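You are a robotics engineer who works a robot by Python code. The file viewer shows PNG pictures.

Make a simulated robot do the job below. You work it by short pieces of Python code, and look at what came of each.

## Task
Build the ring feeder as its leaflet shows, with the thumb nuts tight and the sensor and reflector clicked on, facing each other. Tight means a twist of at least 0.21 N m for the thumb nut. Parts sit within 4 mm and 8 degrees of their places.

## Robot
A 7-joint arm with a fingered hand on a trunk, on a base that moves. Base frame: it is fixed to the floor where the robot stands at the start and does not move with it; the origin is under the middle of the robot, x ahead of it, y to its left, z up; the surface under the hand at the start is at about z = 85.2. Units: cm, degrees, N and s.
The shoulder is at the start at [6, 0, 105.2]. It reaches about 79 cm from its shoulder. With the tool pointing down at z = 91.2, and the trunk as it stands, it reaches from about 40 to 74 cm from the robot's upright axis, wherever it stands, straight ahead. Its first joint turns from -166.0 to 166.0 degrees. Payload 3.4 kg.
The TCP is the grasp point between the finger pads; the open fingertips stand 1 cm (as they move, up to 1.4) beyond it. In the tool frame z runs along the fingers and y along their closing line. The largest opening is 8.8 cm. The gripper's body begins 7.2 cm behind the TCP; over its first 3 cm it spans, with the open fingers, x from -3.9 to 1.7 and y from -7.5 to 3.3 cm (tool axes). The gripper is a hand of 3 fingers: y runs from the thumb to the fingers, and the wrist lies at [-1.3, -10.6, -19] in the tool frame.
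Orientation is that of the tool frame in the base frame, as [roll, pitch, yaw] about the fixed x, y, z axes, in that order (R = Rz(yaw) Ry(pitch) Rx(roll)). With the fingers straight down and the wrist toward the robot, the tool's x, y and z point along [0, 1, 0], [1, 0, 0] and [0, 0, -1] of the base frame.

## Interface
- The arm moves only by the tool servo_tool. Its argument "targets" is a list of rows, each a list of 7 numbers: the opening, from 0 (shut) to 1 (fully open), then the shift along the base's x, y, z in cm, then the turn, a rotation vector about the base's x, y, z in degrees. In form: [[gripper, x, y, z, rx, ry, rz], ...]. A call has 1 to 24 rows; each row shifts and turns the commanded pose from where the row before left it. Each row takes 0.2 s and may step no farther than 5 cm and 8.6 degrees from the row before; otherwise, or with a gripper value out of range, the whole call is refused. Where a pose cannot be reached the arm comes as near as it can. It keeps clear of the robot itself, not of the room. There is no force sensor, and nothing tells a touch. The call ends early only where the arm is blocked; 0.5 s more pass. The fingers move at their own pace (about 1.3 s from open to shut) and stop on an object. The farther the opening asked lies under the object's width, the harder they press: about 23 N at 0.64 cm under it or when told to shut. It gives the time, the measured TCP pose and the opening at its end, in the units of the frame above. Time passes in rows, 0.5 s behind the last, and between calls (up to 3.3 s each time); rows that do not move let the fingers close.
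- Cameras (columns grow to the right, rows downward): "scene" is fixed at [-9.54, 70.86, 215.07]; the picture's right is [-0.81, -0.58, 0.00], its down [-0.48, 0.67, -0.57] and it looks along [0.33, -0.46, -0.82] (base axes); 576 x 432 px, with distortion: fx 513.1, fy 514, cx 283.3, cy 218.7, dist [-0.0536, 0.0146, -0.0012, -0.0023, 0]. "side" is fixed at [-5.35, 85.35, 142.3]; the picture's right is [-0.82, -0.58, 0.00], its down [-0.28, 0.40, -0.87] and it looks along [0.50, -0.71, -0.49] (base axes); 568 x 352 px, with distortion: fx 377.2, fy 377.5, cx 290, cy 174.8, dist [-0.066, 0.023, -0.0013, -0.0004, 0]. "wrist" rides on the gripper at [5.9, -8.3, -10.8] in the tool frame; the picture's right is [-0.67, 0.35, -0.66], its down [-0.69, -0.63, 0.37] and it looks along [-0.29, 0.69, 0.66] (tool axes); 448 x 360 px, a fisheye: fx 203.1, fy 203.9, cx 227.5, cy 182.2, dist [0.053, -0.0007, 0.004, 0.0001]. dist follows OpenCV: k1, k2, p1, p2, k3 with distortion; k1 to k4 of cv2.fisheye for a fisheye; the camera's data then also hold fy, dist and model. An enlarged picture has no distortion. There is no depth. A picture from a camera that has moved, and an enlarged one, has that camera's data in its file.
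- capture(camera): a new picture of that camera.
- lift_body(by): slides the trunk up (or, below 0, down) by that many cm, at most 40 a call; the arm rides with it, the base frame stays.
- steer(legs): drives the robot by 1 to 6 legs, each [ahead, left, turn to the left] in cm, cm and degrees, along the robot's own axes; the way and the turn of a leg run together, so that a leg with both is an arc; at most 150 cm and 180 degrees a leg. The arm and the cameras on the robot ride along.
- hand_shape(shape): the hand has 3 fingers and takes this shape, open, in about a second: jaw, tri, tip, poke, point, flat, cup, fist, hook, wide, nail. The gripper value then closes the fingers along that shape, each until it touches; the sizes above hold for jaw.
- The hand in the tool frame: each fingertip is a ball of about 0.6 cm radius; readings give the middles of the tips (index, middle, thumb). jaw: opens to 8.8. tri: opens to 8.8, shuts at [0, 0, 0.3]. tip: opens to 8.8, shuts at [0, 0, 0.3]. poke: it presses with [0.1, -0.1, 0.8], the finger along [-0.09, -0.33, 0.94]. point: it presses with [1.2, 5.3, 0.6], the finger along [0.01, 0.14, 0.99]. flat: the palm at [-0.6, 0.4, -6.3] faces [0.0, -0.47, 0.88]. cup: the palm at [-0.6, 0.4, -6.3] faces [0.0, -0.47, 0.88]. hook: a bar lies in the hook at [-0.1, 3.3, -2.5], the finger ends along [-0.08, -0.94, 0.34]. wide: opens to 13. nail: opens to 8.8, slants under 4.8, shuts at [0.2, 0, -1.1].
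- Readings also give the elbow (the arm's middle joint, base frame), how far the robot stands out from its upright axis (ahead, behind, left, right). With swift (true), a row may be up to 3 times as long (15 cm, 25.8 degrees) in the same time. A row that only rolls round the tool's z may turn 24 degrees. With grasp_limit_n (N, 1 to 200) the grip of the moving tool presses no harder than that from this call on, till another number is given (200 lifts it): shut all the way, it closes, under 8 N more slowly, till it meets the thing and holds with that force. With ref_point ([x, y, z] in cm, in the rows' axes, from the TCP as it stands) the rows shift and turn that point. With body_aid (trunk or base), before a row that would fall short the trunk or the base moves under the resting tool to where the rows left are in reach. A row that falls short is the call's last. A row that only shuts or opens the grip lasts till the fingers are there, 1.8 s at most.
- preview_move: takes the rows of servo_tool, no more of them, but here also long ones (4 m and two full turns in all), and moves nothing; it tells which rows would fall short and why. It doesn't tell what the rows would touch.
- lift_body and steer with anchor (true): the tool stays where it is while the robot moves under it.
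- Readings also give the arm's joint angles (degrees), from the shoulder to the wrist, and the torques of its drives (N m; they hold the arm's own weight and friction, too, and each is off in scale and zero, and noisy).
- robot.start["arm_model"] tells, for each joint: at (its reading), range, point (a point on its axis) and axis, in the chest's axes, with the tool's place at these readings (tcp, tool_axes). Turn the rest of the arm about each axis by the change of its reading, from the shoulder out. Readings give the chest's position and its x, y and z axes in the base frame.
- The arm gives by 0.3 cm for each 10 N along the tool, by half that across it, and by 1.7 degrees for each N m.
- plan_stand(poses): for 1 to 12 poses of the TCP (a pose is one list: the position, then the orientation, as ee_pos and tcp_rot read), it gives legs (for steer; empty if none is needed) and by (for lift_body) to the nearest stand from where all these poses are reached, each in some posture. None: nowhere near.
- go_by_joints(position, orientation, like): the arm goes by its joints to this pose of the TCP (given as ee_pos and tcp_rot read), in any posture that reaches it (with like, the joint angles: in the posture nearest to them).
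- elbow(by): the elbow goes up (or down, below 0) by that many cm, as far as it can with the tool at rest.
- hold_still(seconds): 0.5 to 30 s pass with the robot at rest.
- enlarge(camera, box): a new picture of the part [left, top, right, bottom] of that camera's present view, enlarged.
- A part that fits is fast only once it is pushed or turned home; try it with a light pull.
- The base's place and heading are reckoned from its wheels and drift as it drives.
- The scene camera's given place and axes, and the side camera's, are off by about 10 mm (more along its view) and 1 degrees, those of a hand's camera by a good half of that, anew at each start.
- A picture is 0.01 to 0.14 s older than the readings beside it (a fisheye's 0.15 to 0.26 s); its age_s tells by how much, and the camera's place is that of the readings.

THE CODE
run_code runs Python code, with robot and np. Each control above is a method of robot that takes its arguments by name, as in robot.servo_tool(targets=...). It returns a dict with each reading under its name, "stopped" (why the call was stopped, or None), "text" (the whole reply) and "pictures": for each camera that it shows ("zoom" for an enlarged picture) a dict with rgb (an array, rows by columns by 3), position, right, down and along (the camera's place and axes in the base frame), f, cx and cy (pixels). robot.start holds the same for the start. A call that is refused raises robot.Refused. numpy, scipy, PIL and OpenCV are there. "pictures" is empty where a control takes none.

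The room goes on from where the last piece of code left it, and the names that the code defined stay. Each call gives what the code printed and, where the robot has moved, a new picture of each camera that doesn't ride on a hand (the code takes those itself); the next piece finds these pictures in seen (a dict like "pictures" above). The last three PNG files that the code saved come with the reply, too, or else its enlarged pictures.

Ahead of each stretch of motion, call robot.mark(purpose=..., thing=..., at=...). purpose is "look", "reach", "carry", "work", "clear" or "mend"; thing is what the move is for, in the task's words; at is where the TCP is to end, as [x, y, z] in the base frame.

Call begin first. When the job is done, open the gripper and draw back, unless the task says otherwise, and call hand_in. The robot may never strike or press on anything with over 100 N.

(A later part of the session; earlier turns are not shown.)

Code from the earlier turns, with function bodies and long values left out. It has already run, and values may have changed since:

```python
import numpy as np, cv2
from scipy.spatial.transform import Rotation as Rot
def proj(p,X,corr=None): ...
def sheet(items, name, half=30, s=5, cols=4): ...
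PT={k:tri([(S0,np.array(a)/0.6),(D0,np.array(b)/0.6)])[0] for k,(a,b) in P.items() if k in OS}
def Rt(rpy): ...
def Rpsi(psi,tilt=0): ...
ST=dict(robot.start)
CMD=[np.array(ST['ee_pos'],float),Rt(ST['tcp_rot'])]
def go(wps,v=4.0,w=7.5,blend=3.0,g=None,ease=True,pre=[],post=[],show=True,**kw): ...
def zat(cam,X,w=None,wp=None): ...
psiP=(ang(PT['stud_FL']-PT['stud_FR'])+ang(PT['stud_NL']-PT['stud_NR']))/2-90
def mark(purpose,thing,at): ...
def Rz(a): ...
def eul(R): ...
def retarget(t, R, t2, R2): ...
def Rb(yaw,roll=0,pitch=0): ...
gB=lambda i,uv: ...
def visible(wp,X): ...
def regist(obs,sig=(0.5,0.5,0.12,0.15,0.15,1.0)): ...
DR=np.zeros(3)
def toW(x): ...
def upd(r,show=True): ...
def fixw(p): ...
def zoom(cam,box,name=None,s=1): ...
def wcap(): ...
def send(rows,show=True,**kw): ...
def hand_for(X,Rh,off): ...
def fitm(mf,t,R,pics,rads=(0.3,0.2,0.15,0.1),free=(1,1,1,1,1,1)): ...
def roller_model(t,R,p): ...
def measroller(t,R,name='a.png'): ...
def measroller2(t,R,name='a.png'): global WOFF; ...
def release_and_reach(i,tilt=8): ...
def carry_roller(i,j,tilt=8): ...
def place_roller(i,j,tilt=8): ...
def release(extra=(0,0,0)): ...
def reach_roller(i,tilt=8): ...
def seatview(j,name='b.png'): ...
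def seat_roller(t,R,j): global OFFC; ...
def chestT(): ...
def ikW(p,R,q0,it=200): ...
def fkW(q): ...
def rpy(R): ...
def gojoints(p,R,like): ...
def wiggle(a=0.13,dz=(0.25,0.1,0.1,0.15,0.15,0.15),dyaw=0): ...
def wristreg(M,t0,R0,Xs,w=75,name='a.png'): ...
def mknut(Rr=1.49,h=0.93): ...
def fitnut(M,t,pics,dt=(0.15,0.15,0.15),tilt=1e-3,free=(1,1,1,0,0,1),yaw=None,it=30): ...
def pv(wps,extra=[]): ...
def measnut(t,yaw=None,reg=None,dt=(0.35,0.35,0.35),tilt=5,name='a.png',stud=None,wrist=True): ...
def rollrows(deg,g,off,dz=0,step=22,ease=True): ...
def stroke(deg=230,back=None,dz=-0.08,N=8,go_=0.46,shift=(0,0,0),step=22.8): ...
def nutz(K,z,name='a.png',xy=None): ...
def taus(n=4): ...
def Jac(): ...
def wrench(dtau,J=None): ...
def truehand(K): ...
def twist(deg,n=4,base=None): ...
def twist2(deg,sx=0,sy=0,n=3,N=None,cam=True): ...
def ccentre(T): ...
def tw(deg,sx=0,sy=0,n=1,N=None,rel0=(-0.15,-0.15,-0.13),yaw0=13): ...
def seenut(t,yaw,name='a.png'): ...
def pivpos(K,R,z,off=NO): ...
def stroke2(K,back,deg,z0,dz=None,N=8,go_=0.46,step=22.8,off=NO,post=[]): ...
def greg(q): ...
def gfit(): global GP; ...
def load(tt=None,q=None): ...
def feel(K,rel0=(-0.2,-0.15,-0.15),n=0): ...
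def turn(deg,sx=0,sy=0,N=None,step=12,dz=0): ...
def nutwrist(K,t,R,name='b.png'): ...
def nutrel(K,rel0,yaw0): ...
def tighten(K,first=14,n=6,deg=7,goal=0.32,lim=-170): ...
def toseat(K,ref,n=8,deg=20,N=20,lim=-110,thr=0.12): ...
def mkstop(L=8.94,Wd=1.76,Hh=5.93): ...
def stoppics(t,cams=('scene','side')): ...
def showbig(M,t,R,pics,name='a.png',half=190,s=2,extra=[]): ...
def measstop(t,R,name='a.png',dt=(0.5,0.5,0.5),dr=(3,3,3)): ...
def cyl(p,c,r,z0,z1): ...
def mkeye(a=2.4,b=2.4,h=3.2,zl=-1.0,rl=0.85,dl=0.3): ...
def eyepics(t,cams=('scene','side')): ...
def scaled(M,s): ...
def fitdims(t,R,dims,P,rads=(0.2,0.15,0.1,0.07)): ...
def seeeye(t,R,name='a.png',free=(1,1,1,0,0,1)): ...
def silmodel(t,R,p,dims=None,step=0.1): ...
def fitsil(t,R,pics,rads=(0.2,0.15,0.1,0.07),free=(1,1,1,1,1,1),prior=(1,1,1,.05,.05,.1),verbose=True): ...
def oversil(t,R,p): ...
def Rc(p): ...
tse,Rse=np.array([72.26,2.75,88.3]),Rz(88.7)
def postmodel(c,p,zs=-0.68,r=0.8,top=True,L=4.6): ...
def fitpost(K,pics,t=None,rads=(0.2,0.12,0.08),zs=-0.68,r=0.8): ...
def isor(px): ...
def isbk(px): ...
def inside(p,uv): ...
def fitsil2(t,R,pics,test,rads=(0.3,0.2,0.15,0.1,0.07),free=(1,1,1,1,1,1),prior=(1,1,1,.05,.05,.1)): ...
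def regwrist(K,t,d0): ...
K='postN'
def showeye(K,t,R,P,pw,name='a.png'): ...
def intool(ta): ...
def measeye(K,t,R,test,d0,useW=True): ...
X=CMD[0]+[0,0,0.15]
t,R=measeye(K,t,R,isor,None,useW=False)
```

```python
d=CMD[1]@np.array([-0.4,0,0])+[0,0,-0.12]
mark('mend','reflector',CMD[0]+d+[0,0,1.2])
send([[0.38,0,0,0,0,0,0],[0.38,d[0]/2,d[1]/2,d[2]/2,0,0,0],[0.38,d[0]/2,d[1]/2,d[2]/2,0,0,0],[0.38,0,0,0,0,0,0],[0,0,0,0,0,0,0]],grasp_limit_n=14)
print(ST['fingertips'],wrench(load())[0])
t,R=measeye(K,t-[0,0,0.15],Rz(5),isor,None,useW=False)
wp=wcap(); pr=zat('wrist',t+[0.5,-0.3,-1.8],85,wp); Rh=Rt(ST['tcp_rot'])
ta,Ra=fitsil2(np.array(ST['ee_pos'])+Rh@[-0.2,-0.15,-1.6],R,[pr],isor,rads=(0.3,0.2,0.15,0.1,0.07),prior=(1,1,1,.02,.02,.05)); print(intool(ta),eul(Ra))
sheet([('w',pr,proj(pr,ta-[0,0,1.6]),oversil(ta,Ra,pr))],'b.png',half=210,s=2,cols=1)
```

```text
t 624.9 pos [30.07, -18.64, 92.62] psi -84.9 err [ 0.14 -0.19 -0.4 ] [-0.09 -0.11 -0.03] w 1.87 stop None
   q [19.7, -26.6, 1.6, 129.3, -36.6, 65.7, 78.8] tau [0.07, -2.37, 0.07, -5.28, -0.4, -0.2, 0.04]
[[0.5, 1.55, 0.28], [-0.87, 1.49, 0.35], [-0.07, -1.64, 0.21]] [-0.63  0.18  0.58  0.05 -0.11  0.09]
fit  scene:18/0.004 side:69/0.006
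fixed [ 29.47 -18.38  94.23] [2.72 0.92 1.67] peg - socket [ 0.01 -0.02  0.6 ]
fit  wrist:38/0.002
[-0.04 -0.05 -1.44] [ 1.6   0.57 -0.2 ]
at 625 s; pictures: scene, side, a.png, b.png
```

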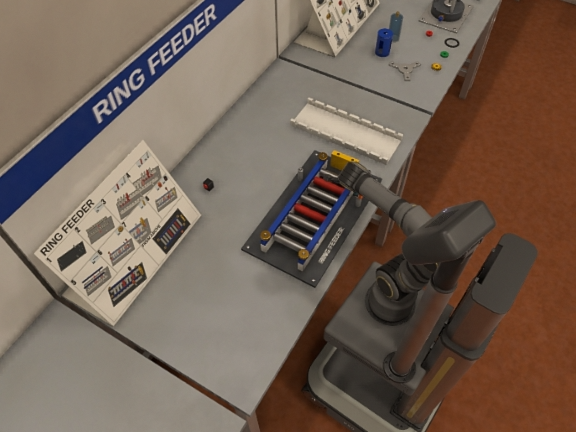

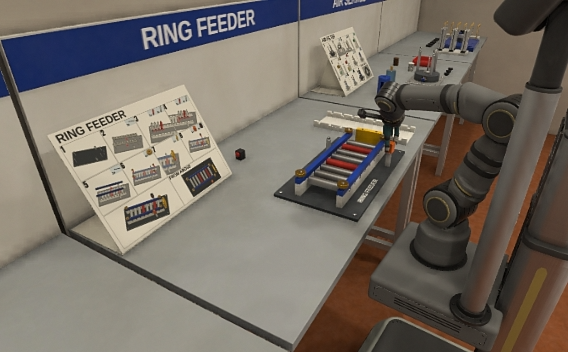

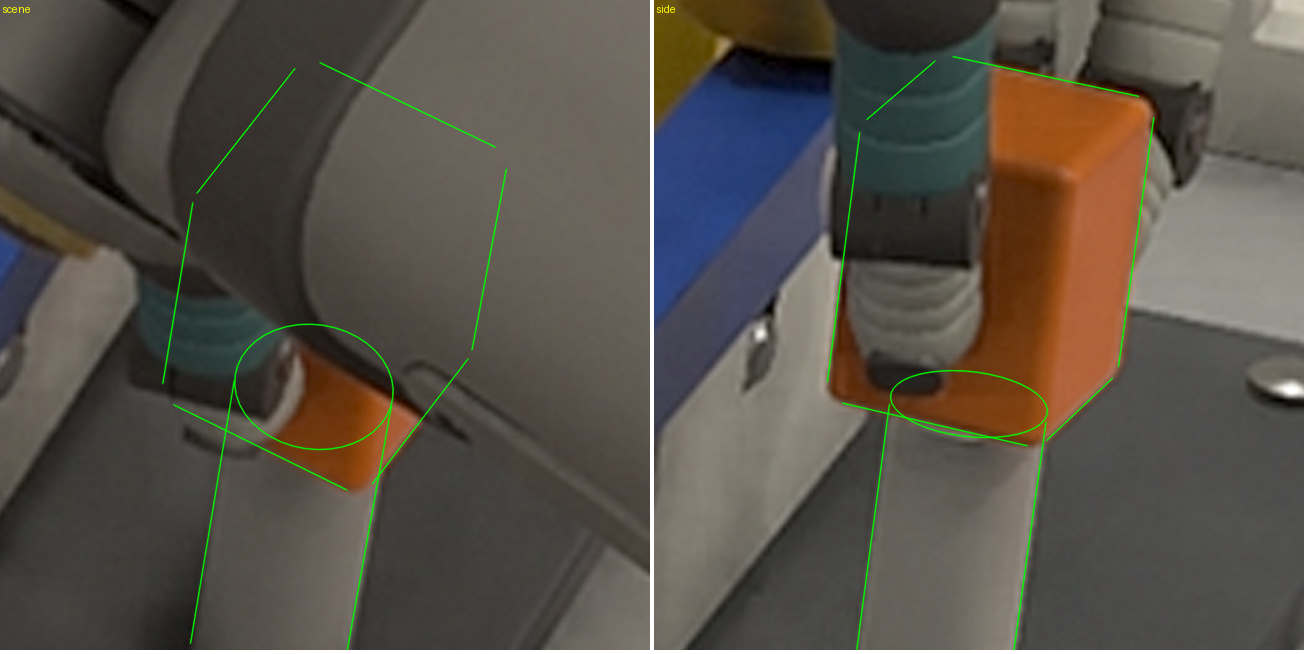

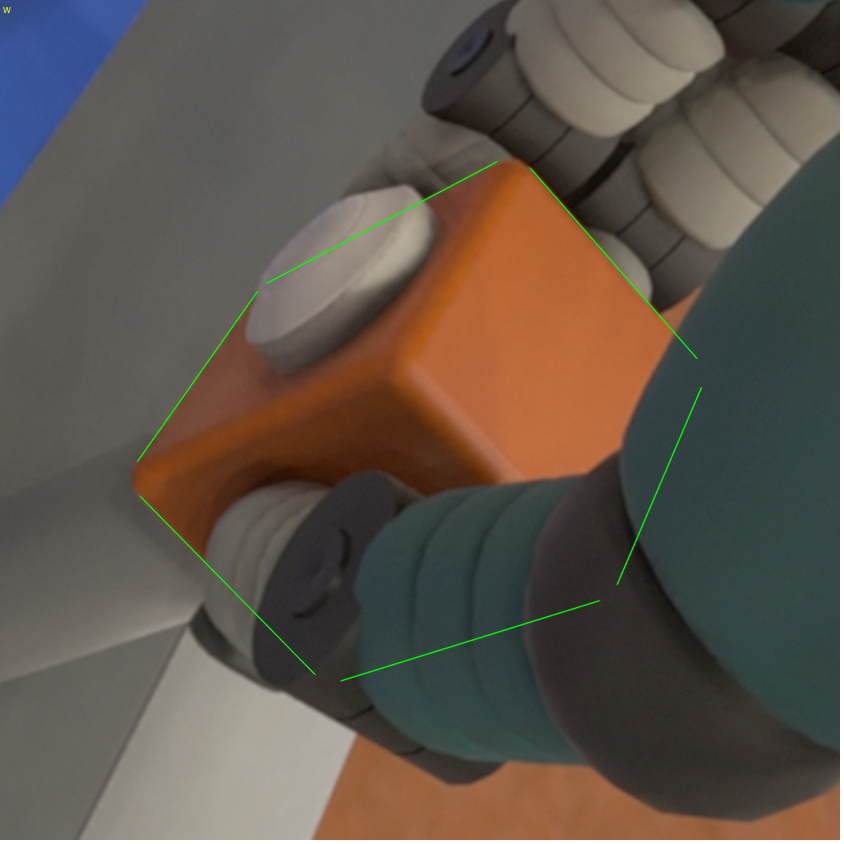

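```python
Rgoal=Rb(psiP,1.0,0.2) if False else Rot.from_euler('xyz',[1.0,0.2,psiP],degrees=True).as_matrix()
Rnow=Rot.from_euler('xyz',[2.3,0.8,1.2],degrees=True).as_matrix()
b=t+R@[0,0,-3.2]; p2_,R2_=retarget(b,Rnow,b+[0,0,1.25],Rgoal)
mark('mend','reflector',p2_)
go([(CMD[0]+[0,0,0.6],CMD[1]),(p2_,R2_)],v=0.4,blend=0.2,post=[[0]*7]*2)
print(ST['fingertips'],wrench(load())[0])
t,R=measeye(K,t+[0,0.05,1.15],Rz(5),isor,np.array([-0.55,0.3,0.05]))
```

```text
t 626.4 pos [30.03, -18.34, 93.91] psi -80.71 err [ 0.11  0.03 -0.37] [-0.08  0.1   0.22] w 1.84 stop None
   q [18.8, -29.1, 0.9, 129.1, -36.8, 65.1, 74.5] tau [-0.13, -2.21, 0.12, -5.58, -0.45, -0.14, 0.03]
[[0.5, 1.55, 0.28], [-0.95, 1.52, 0.31], [-0.04, -1.67, 0.38]] [-1.03  0.66  1.52  0.03 -0.06  0.06]
post [ 29.71 -18.52  91.65] res 0.004
wrist offset [-0.28  0.27 -0.02]
fit  scene:13/0.004 side:65/0.006
fixed [ 29.44 -18.23  95.49] [ 0.89 -0.18  5.85] peg - socket [-0.02 -0.07 -0.66]
fit  scene:13/0.007 side:65/0.006 wrist:11/0.016
all   [ 29.46 -18.27  95.48] [1.61 0.18 5.92] peg - socket [-0.02 -0.08 -0.65]
at 626 s; pictures: scene, side, a.png, b.png
```

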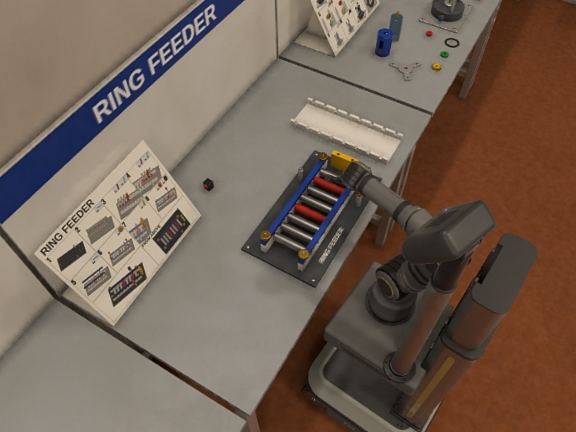

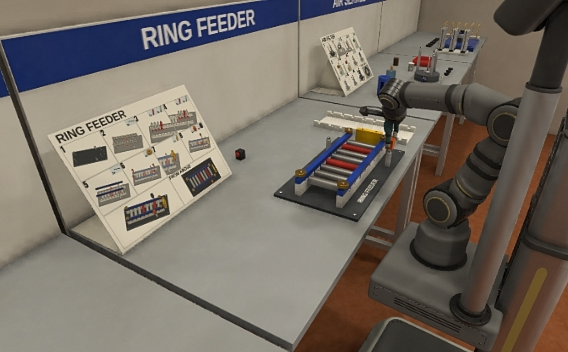

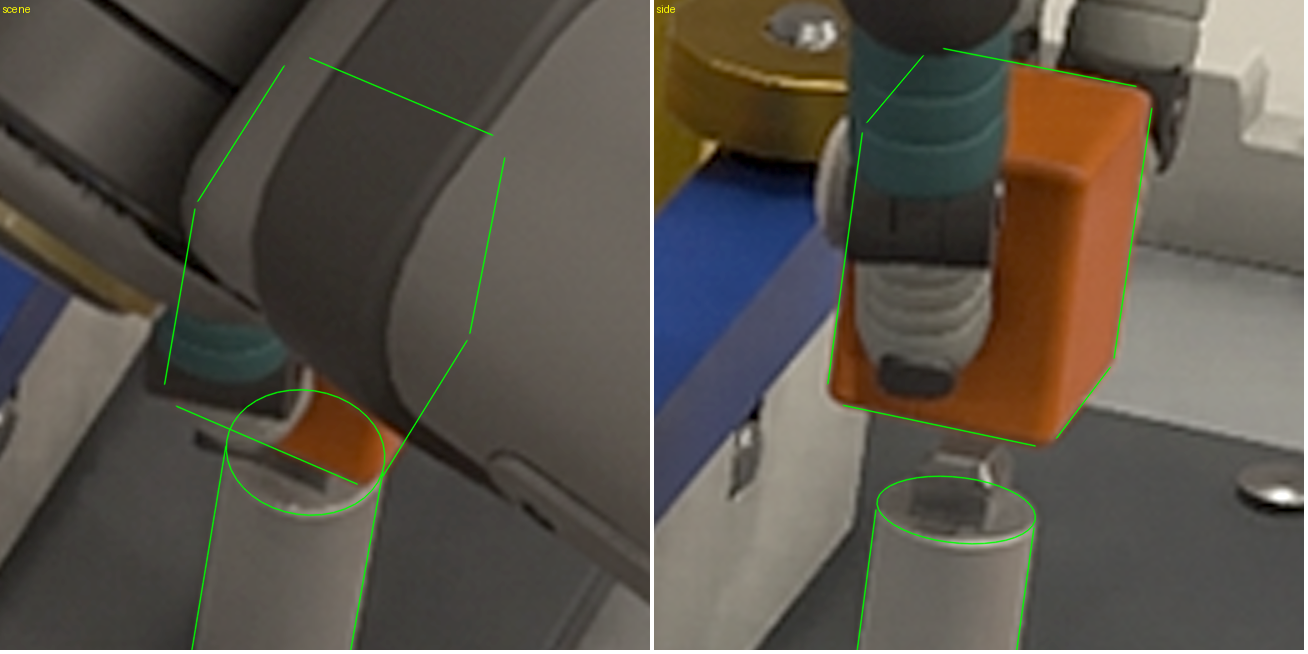

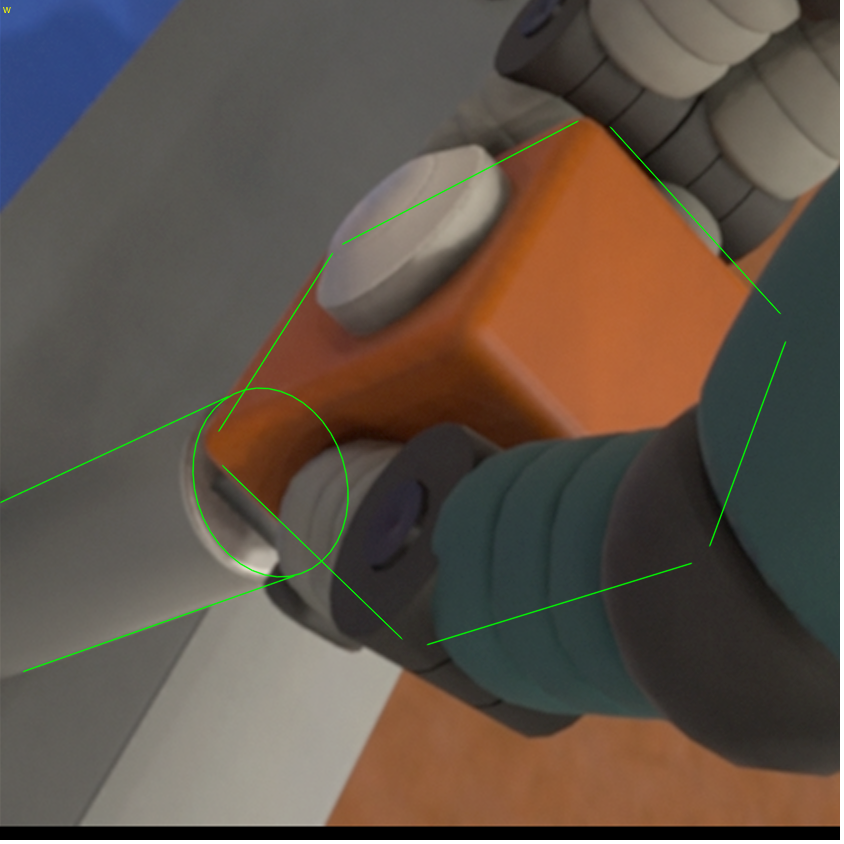

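```python
X=CMD[0]+[-0.02,-0.09,-1.43-0.35]
mark('mend','reflector',X-[0,0,0.45])
go([(CMD[0]+[-0.02,-0.09,-0.4],CMD[1]),(X,CMD[1],0,0.3)],v=0.4,blend=0.1,post=[[0]*7],grasp_limit_n=200)
print(ST['fingertips'],wrench(load())[0])
t,R=measeye(K,np.array([29.44,-18.33,94.1]),Rz(5),isor,None,useW=False)
if abs(t[2]-94.1)<0.15:
    go([(CMD[0]+[0,0,-0.45],CMD[1])],v=0.16,post=[[0]*7])
    print(ST['fingertips'],wrench(load())[0])
    t,R=measeye(K,t,R,isor,None,useW=False)
```

```text
t 628.1 pos [29.92, -18.61, 92.5] psi -80.71 err [ 0.02 -0.15 -0.  ] [-0.06 -0.    0.22] w 1.59 stop None
   q [19.2, -28.8, 1.1, 131.8, -37.7, 62.5, 76.4] tau [-0.3, 1.17, 0.54, -2.51, 0.38, -0.4, 0.09]
[[0.76, 1.43, 0.29], [-0.95, 1.52, 0.31], [0.0, -1.61, 0.24]] [ 3.43  0.28 -8.93 -0.14  0.16 -0.14]
fit  scene:11/0.005 side:62/0.005
fixed [ 29.41 -18.32  94.07] [ 0.72 -0.33  8.44] peg - socket [0.01 0.02 0.76]
t 629.5 pos [30.03, -18.58, 92.23] psi -80.62 err [ 0.13 -0.12  0.18] [-0.24 -0.13  0.32] w 1.63 stop None
   q [19.2, -28.7, 1.1, 131.9, -37.8, 62.3, 76.6] tau [-0.52, 3.47, 0.25, 0.62, 1.17, -0.3, 0.03]
[[0.76, 1.43, 0.29], [-0.97, 1.43, 0.24], [0.0, -1.61, 0.24]] [  4.01   0.2  -17.72  -0.15   0.08  -0.07]
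fit  scene:10/0.003 side:59/0.004
fixed [ 29.42 -18.32  94.06] [ 0.76 -0.09  8.42] peg - socket [0.01 0.03 0.77]
at 630 s; pictures: scene, side, a.png
```

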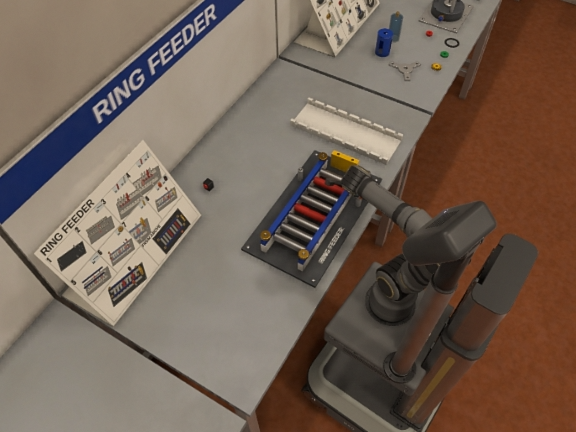

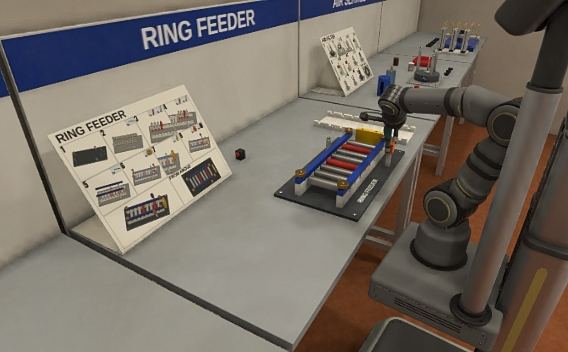

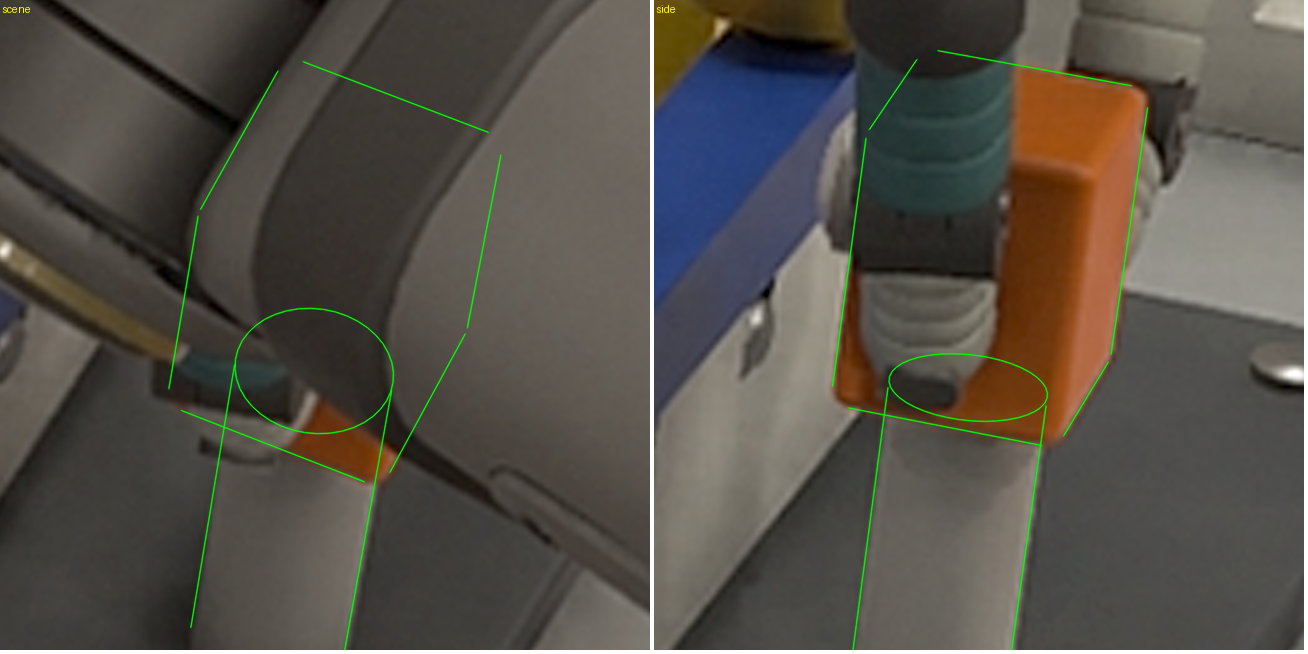

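```python
b=t+R@[0,0,-3.2]; p2_,R2_=retarget(b,np.eye(3),b+[-0.05,0,0.72],Rz(-3.2))
mark('work','reflector',p2_+[0,0,0.2])
go([(p2_,R2_)],v=0.2,post=[[0]*7],grasp_limit_n=16)
print(ST['fingertips'],wrench(load())[0]); t,R=measeye(K,t,R,isor,None,useW=False)
for i in range(2):
    go([(CMD[0]+[0,0,0.13],CMD[1])],v=0.16,show=False); T=taus(1)[1:].mean(0)
    print(ST['ee_pos'],CMD[0],wrench(load(T))[0]); t,R=measeye(K,t,R,isor,None,useW=False)
    if t[2]>94.12: break
```

```text
t 630.9 pos [30.17, -18.61, 92.38] psi -83.41 err [ 0.33 -0.12 -0.39] [-0.17  0.09  0.72] w 1.69 stop None
   q [19.9, -27.7, 2.2, 130.8, -37.7, 64.1, 78.9] tau [0.97, -0.99, -0.51, -3.9, -0.46, 0.46, 0.16]
[[0.32, 1.35, 0.32], [-1.03, 1.51, 0.35], [-0.08, -1.67, 0.25]] [-1.55 -0.95 -2.6  -0.1   0.08 -0.28]
fit  scene:11/0.003 side:64/0.005
fixed [ 29.41 -18.31  94.08] [ 0.72 -0.22  8.32] peg - socket [0.01 0.02 0.75]
[30.01, -18.65, 92.52] [ 29.84 -18.49  92.9 ] [ 2.14  0.25  0.36  0.03  0.18 -0.17]
fit  scene:14/0.003 side:64/0.005
fixed [ 29.46 -18.27  94.08] [-0.03  0.94 -0.51] peg - socket [0.02 0.02 0.75]
[30.07, -18.61, 92.68] [ 29.84 -18.49  93.03] [-0.22 -0.71  0.1  -0.05  0.01 -0.03]
fit  scene:11/0.004 side:65/0.004
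fixed [ 29.45 -18.3   94.19] [0.61 0.64 0.18] peg - socket [0.02 0.01 0.64]
at 633 s; pictures: scene, side, a.png
```

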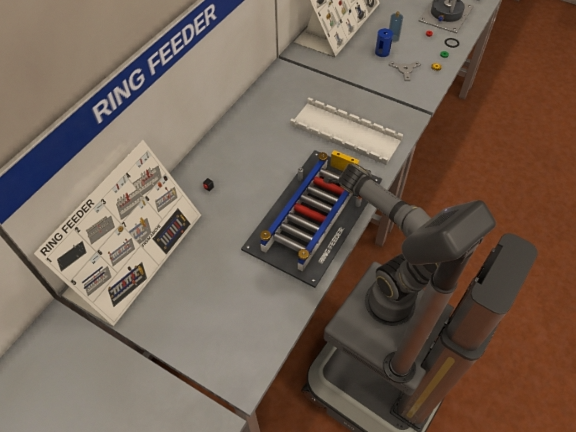

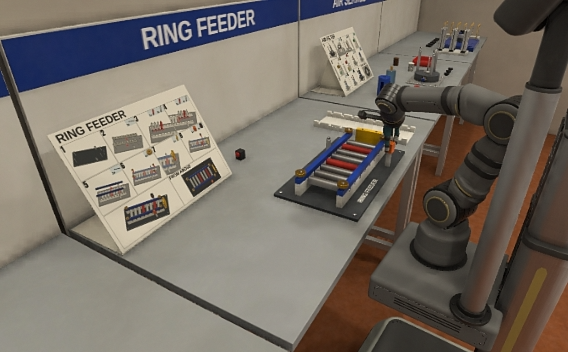

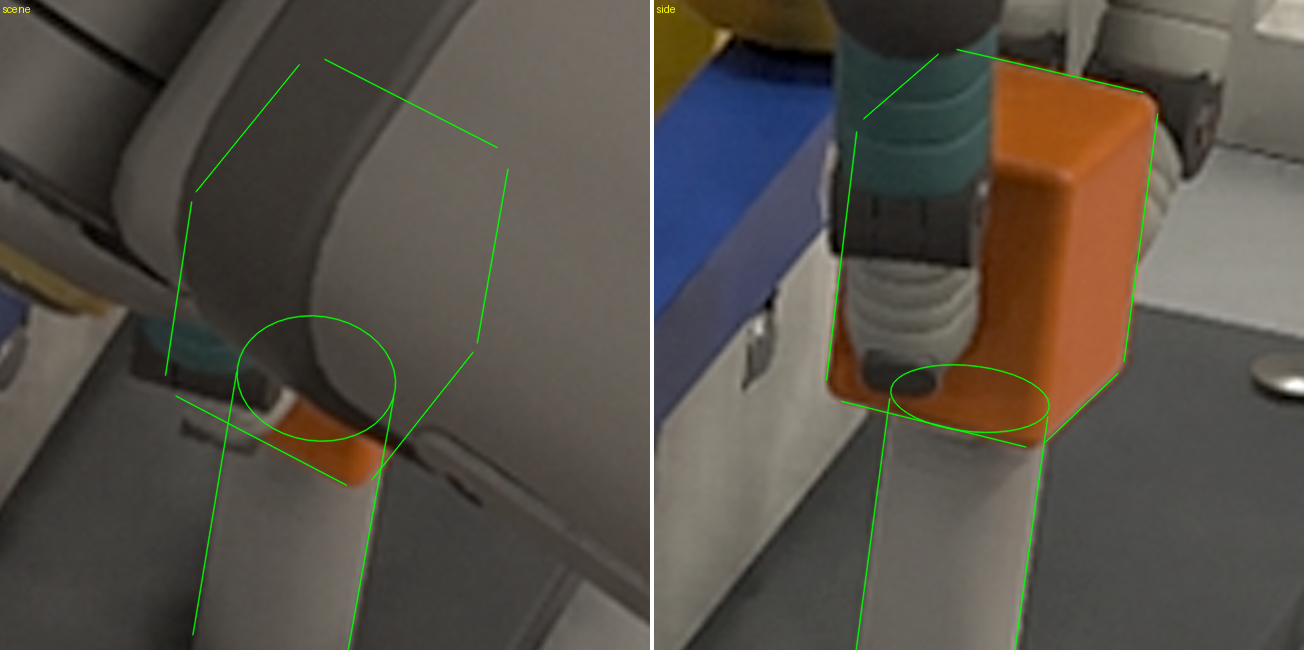

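```python
b=t+R@[0,0,-3.2]; p2_,R2_=retarget(b,np.eye(3),b+[0,0,1.8],Rz(3.5))
mark('mend','reflector',p2_)
go([(CMD[0]+[0,0,0.7],CMD[1]),(p2_,R2_)],v=0.5,blend=0.2,post=[[0]*7]*2,grasp_limit_n=11)
print(ST['fingertips'],wrench(load())[0]); TB=load(taus(2)[1:].mean(0)); print(TB)
t,R=measeye(K,t+[0,0.0,1.75],Rz(4),isor,np.array([-0.5,0.3,0.05]))
wp=wcap(); pr=zat('wrist',t+[0.5,-0.3,-1.8],85,wp); Rh=Rt(ST['tcp_rot'])
ta,Ra=fitsil2(np.array(ST['ee_pos'])+Rh@[-0.1,-0.1,-1.55],R,[pr],isor,rads=(0.3,0.2,0.15,0.1,0.07),prior=(1,1,1,.02,.02,.05)); print(intool(ta),eul(Ra))
```

```text
t 634.8 pos [29.98, -18.63, 94.35] psi -80.82 err [ 0.13 -0.17 -0.48] [-0.24 -0.13 -0.18] w 1.74 stop None
   q [19.1, -29.3, 0.9, 128.5, -36.7, 65.6, 73.9] tau [0.13, -2.01, 0.34, -5.26, -0.44, -0.24, 0.04]
[[0.56, 1.56, 0.26], [-0.96, 1.38, 0.26], [0.01, -1.66, 0.31]] [-0.64  0.49  0.42 -0.06 -0.1   0.07]
[-0.05 -0.14  0.11  0.03 -0.02 -0.    0.  ]
post [ 29.97 -18.56  91.39] res 0.005
wrist offset [-0.54  0.31  0.25]
fit  scene:12/0.010 side:65/0.006
fixed [ 29.4  -18.3   95.97] [0.9  0.28 5.61] peg - socket [ 0.05 -0.01 -1.14]
fit  scene:12/0.008 side:65/0.006 wrist:26/0.007
all   [ 29.41 -18.31  95.97] [1.02 0.61 5.27] peg - socket [ 0.05  0.   -1.14]
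fit  wrist:40/0.002
[ 0.03 -0.04 -1.52] [0.   0.48 4.85]
at 636 s; pictures: scene, side, a.png, b.png
```

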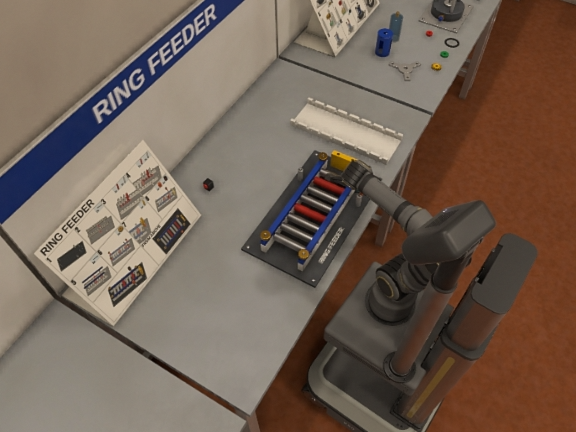

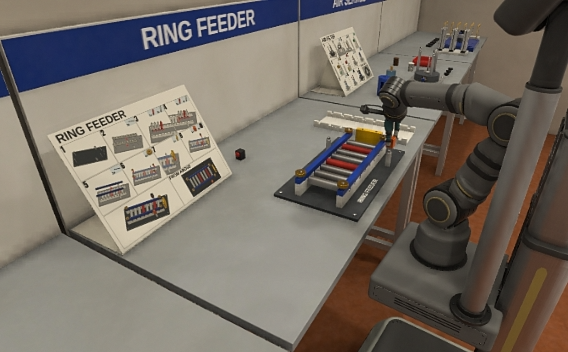

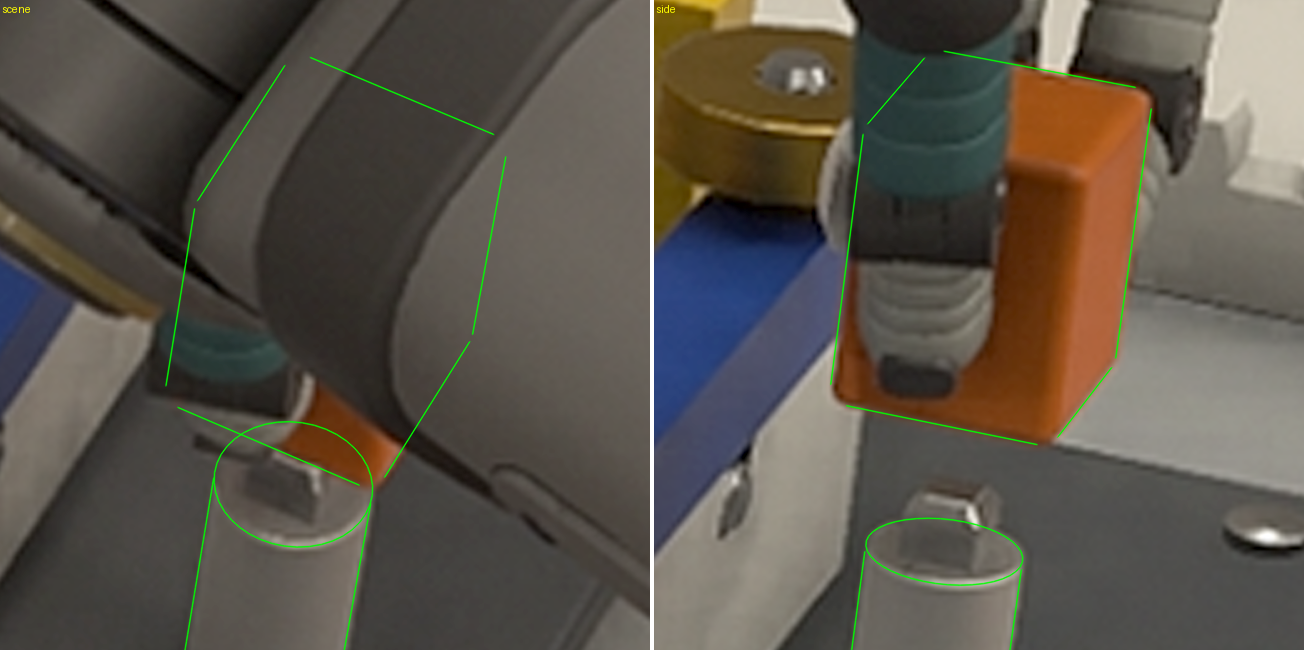

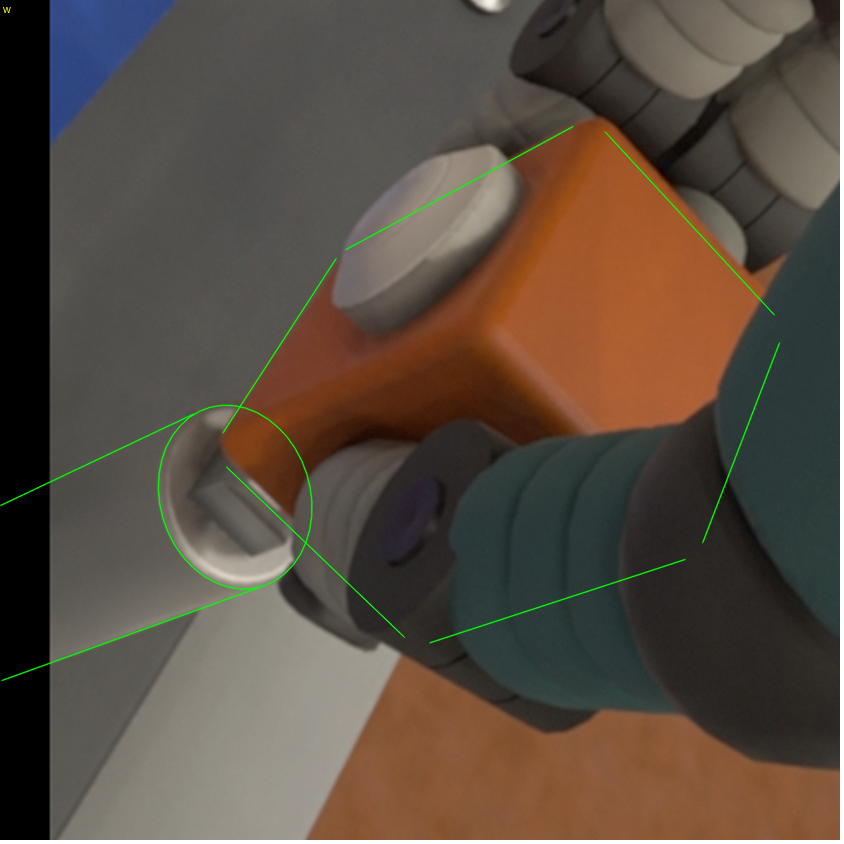

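```python
zn=CMD[0][2]-1.91; X=np.array([CMD[0][0]+0.02,CMD[0][1]-0.02,zn-0.5]); print(zn)
mark('mend','reflector',X)
go([(X+[0,0,1.4],CMD[1]),(X,CMD[1],0,0.3)],v=0.5,blend=0.1,post=[[0]*7])
def force(n=1):
    T=taus(n); T=T[1:].mean(0) if n else T[0]; dt_=load(T)-TB; w,_=wrench(dt_); F=Rt(ST['tcp_rot']).T@w[:3]
    print('pos',ST['ee_pos'],'cmd',CMD[0],'tips',ST['fingertips'],'F',w[:3],'T7 %.2f'%((dt_[6]-0.03*F[0]-0.01*F[1]+0.008*F[2])/0.797)); return w[:3]
F=force(); t,R=measeye(K,np.array([29.43,-18.32,94.1]),Rz(5),isor,None,useW=False)
```

```text
92.92144093020106
t 637.7 pos [30.08, -18.51, 92.36] psi -80.31 err [ 0.21 -0.03 -0.06] [-0.06 -0.    0.32] w 1.82 stop None
   q [19.4, -28.7, 1.0, 131.8, -37.5, 62.2, 75.8] tau [0.0, 1.17, -0.21, -1.92, 0.38, 0.03, -0.05]
pos [30.08, -18.51, 92.36] cmd [ 29.87 -18.48  92.42] tips [[0.56, 1.56, 0.26], [-0.9, 1.41, 0.32], [0.01, -1.69, 0.2]] F [ 0.52 -0.13 -9.3 ] T7 -0.01
fit  scene:12/0.002 side:61/0.005
fixed [ 29.4  -18.32  94.07] [ 0.71 -0.44  6.99] peg - socket [0.01 0.02 0.76]
at 638 s; pictures: scene, side, a.png
```

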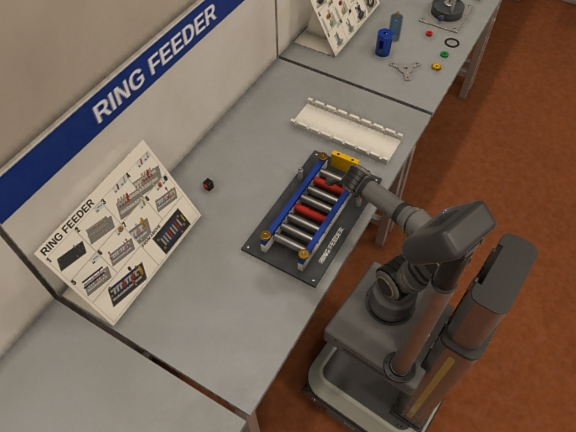

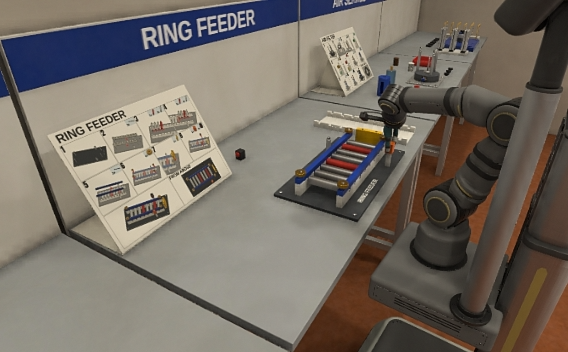

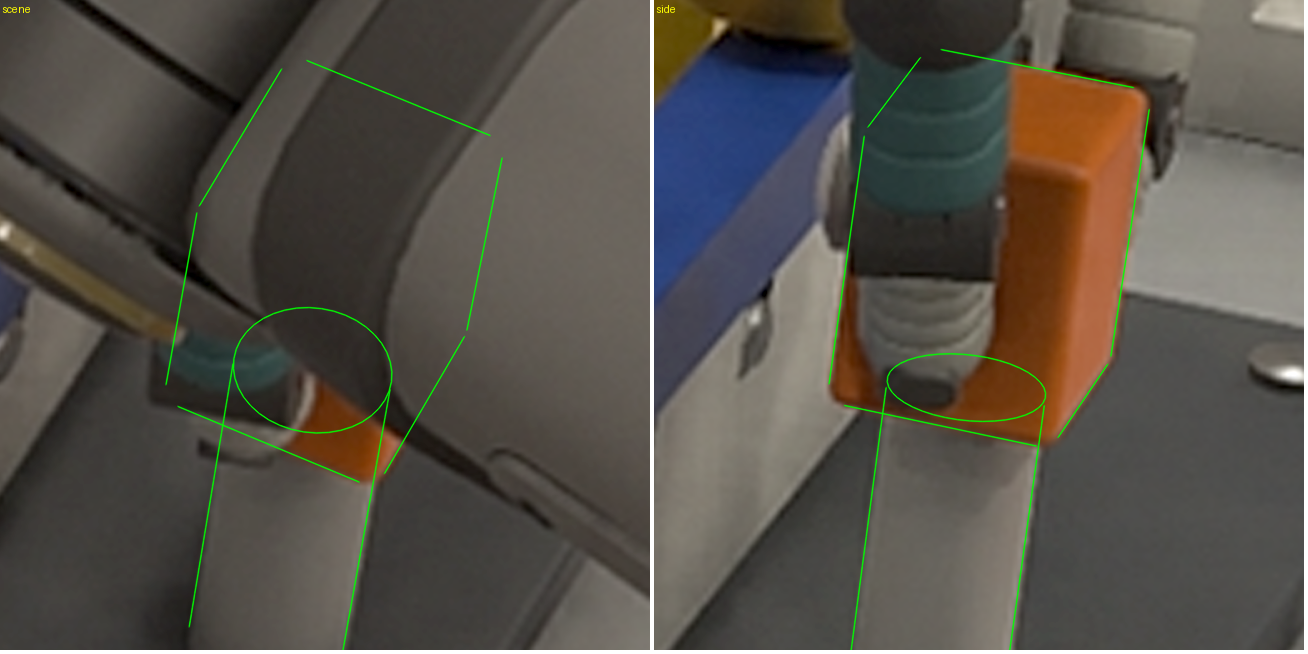

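```python
mark('work','reflector',CMD[0]+[0,0,0.65])
for dz in (0.5,0.12):
    go([(CMD[0]+[0,0,dz],CMD[1])],v=0.2,show=False); F=force(); t,R=measeye(K,t,R,isor,None,useW=False)
    if t[2]>94.12 or F[2]>4: break
```

```text
pos [30.04, -18.53, 92.46] cmd [ 29.87 -18.48  92.92] tips [[0.56, 1.56, 0.26], [-0.88, 1.4, 0.4], [0.0, -1.66, 0.34]] F [-1.42  1.36 -2.  ] T7 0.02
fit  scene:13/0.002 side:62/0.005
fixed [ 29.41 -18.32  94.08] [ 0.77 -0.32  6.96] peg - socket [0.01 0.02 0.76]
pos [30.05, -18.55, 92.47] cmd [ 29.87 -18.48  93.04] tips [[0.56, 1.56, 0.26], [-0.88, 1.4, 0.4], [0.0, -1.66, 0.34]] F [-1.15 -0.4  -0.95] T7 0.02
fit  scene:14/0.002 side:64/0.005
fixed [ 29.41 -18.33  94.07] [ 0.85 -0.32  6.95] peg - socket [0.01 0.02 0.76]
at 641 s; pictures: scene, side, a.png
```

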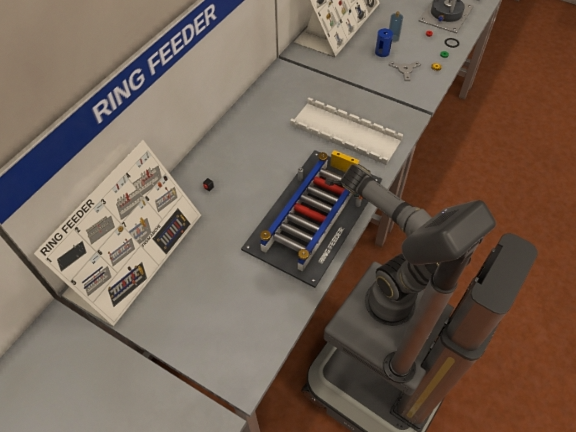

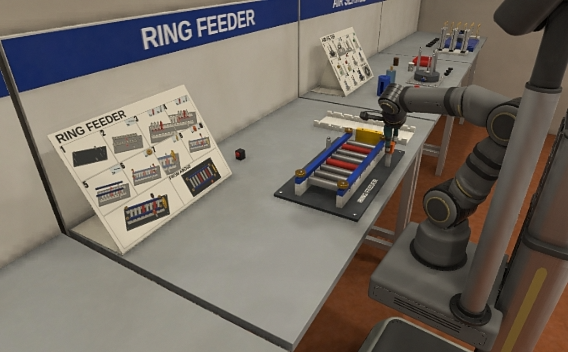

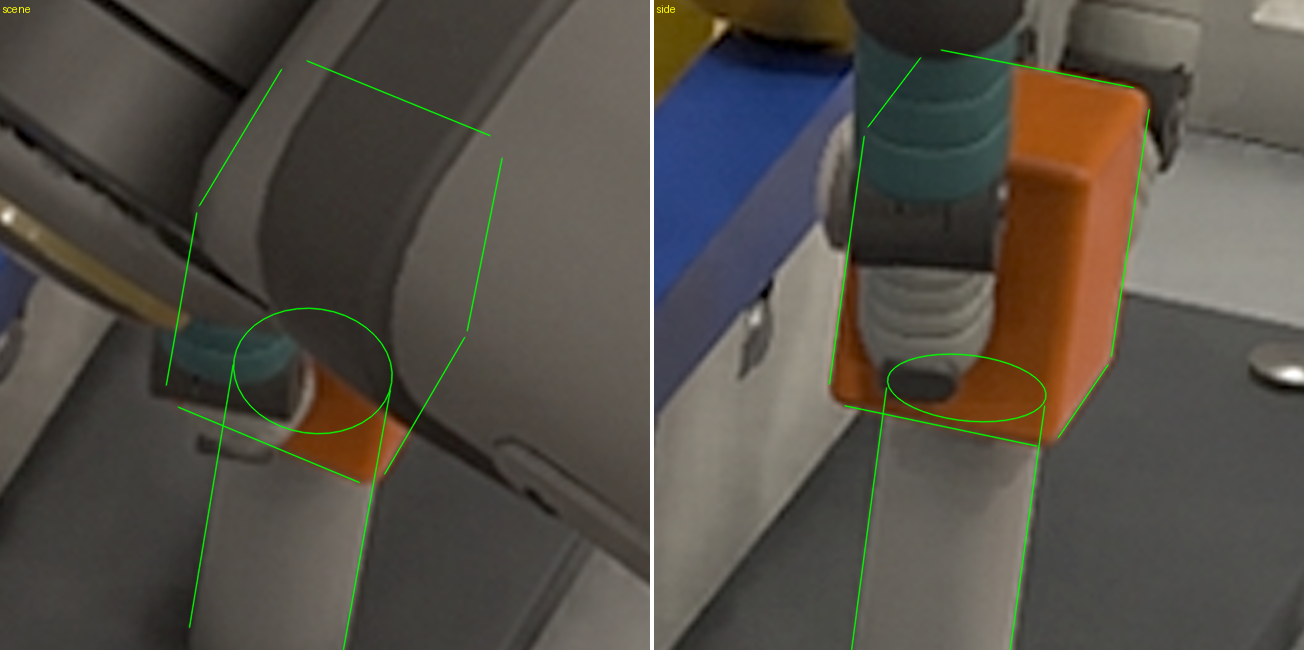

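```python
mark('work','reflector',CMD[0]+[0,0,0.35])
for dz in (0.15,0.1,0.1):
    go([(CMD[0]+[0,0,dz],CMD[1])],v=0.2,show=False); F=force(); t,R=measeye(K,t,R,isor,None,useW=False)
    if t[2]>94.12 or F[2]>3.5: break
```

```text
pos [30.08, -18.72, 92.58] cmd [ 29.87 -18.48  93.19] tips [[0.56, 1.56, 0.26], [-0.88, 1.4, 0.4], [0.0, -1.66, 0.34]] F [-0.82 -1.22  4.05] T7 0.03
fit  scene:14/0.002 side:67/0.005
fixed [ 29.42 -18.33  94.07] [ 0.95 -0.18  6.96] peg - socket [0.01 0.02 0.76]
at 641 s; pictures: scene, side, a.png
```

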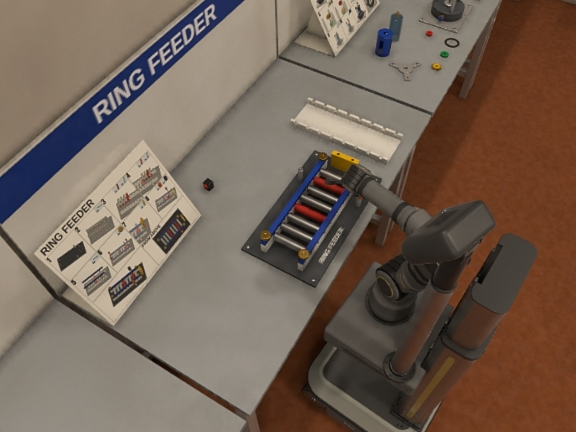

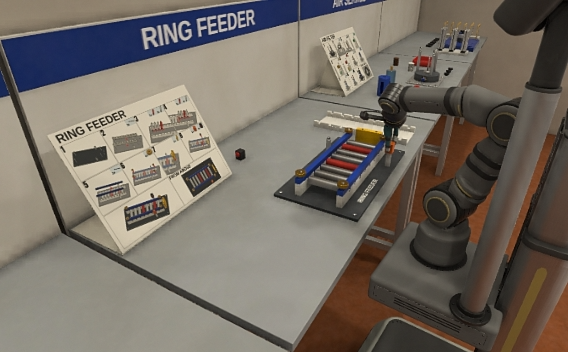

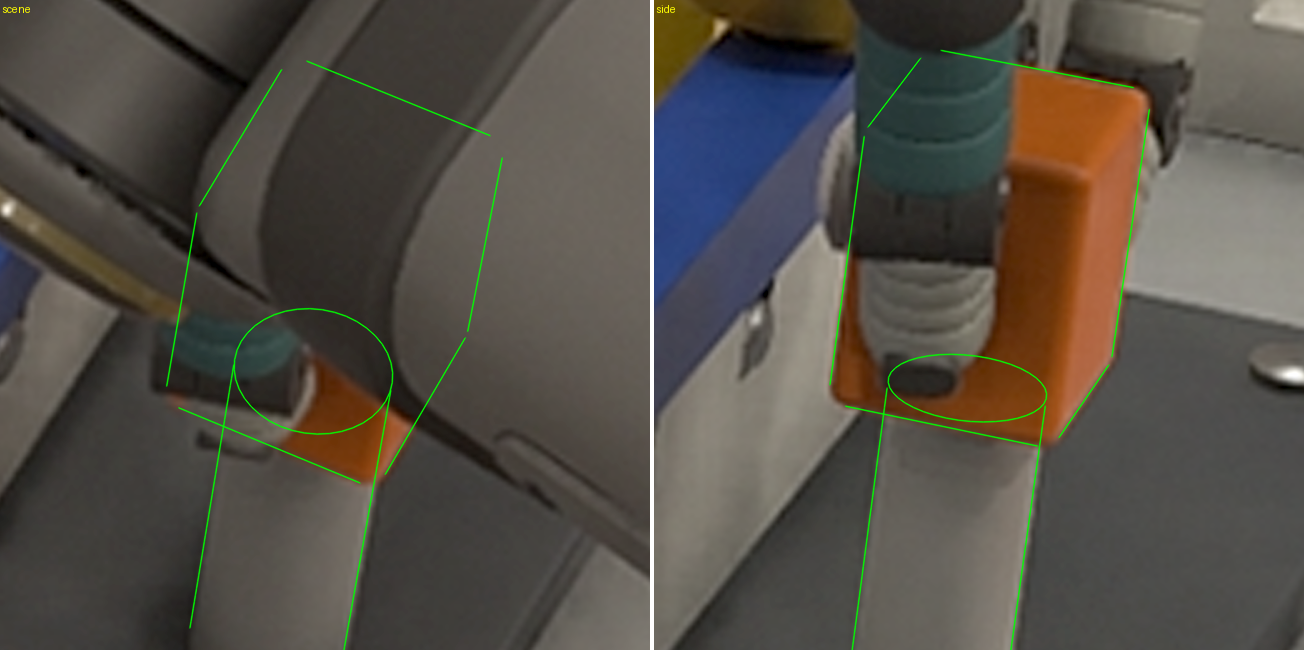

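```python
trefl,Rrefl=t.copy(),R.copy()
EH=np.array([-0.15,-0.1,-1.5]); R3=Rpsi(-1.3); X3=hand_for(tse,R3,EH); R4=Rpsi(psiP+90); X4=hand_for([*PT['postF'][:2],94.06],R4,EH)
def rawpose(X,R): return [float(v) for v in X-DR[:3]*[1,1,1]]+[float(v) for v in Rot.from_matrix(R).as_euler('xyz',degrees=True)]
print(robot.plan_stand(poses=[rawpose(X3+[0.5,0,0.4],R3),rawpose(X3+[0.5,0,4],R3),rawpose(X3+[-4,-2,10],Rpsi(10)),rawpose(X4+[0,0,4],R4),rawpose(X4+[0.3,0,0],R4)])['text'])
for zc in (90.3,97.3,100.3,103.3,105.3):
    S_=np.array([6.3,-1.2,zc]); print(zc,[round(float(np.linalg.norm(X+R_@[-1.3,-10.6,-19]-S_)),1) for X,R_ in ((X3+[0.5,0,0.4],R3),(X3+[0.5,0,4],R3),(X3+[-4,-2,10],Rpsi(10)),(X4+[0,0,4],R4),(X4,R4))])
```

```text
legs: [[15.0, -7.5, 0.0]]
by: 0.0
90.3 [58.2, 59.3, 57.8, 58.1, 56.5]
97.3 [56.7, 57.4, 55.1, 55.4, 54.2]
100.3 [56.3, 56.8, 54.1, 54.5, 53.5]
103.3 [56.1, 56.4, 53.3, 53.8, 53.0]
105.3 [56.0, 56.2, 52.9, 53.3, 52.7]
at 641 s; pictures: scene, side
```

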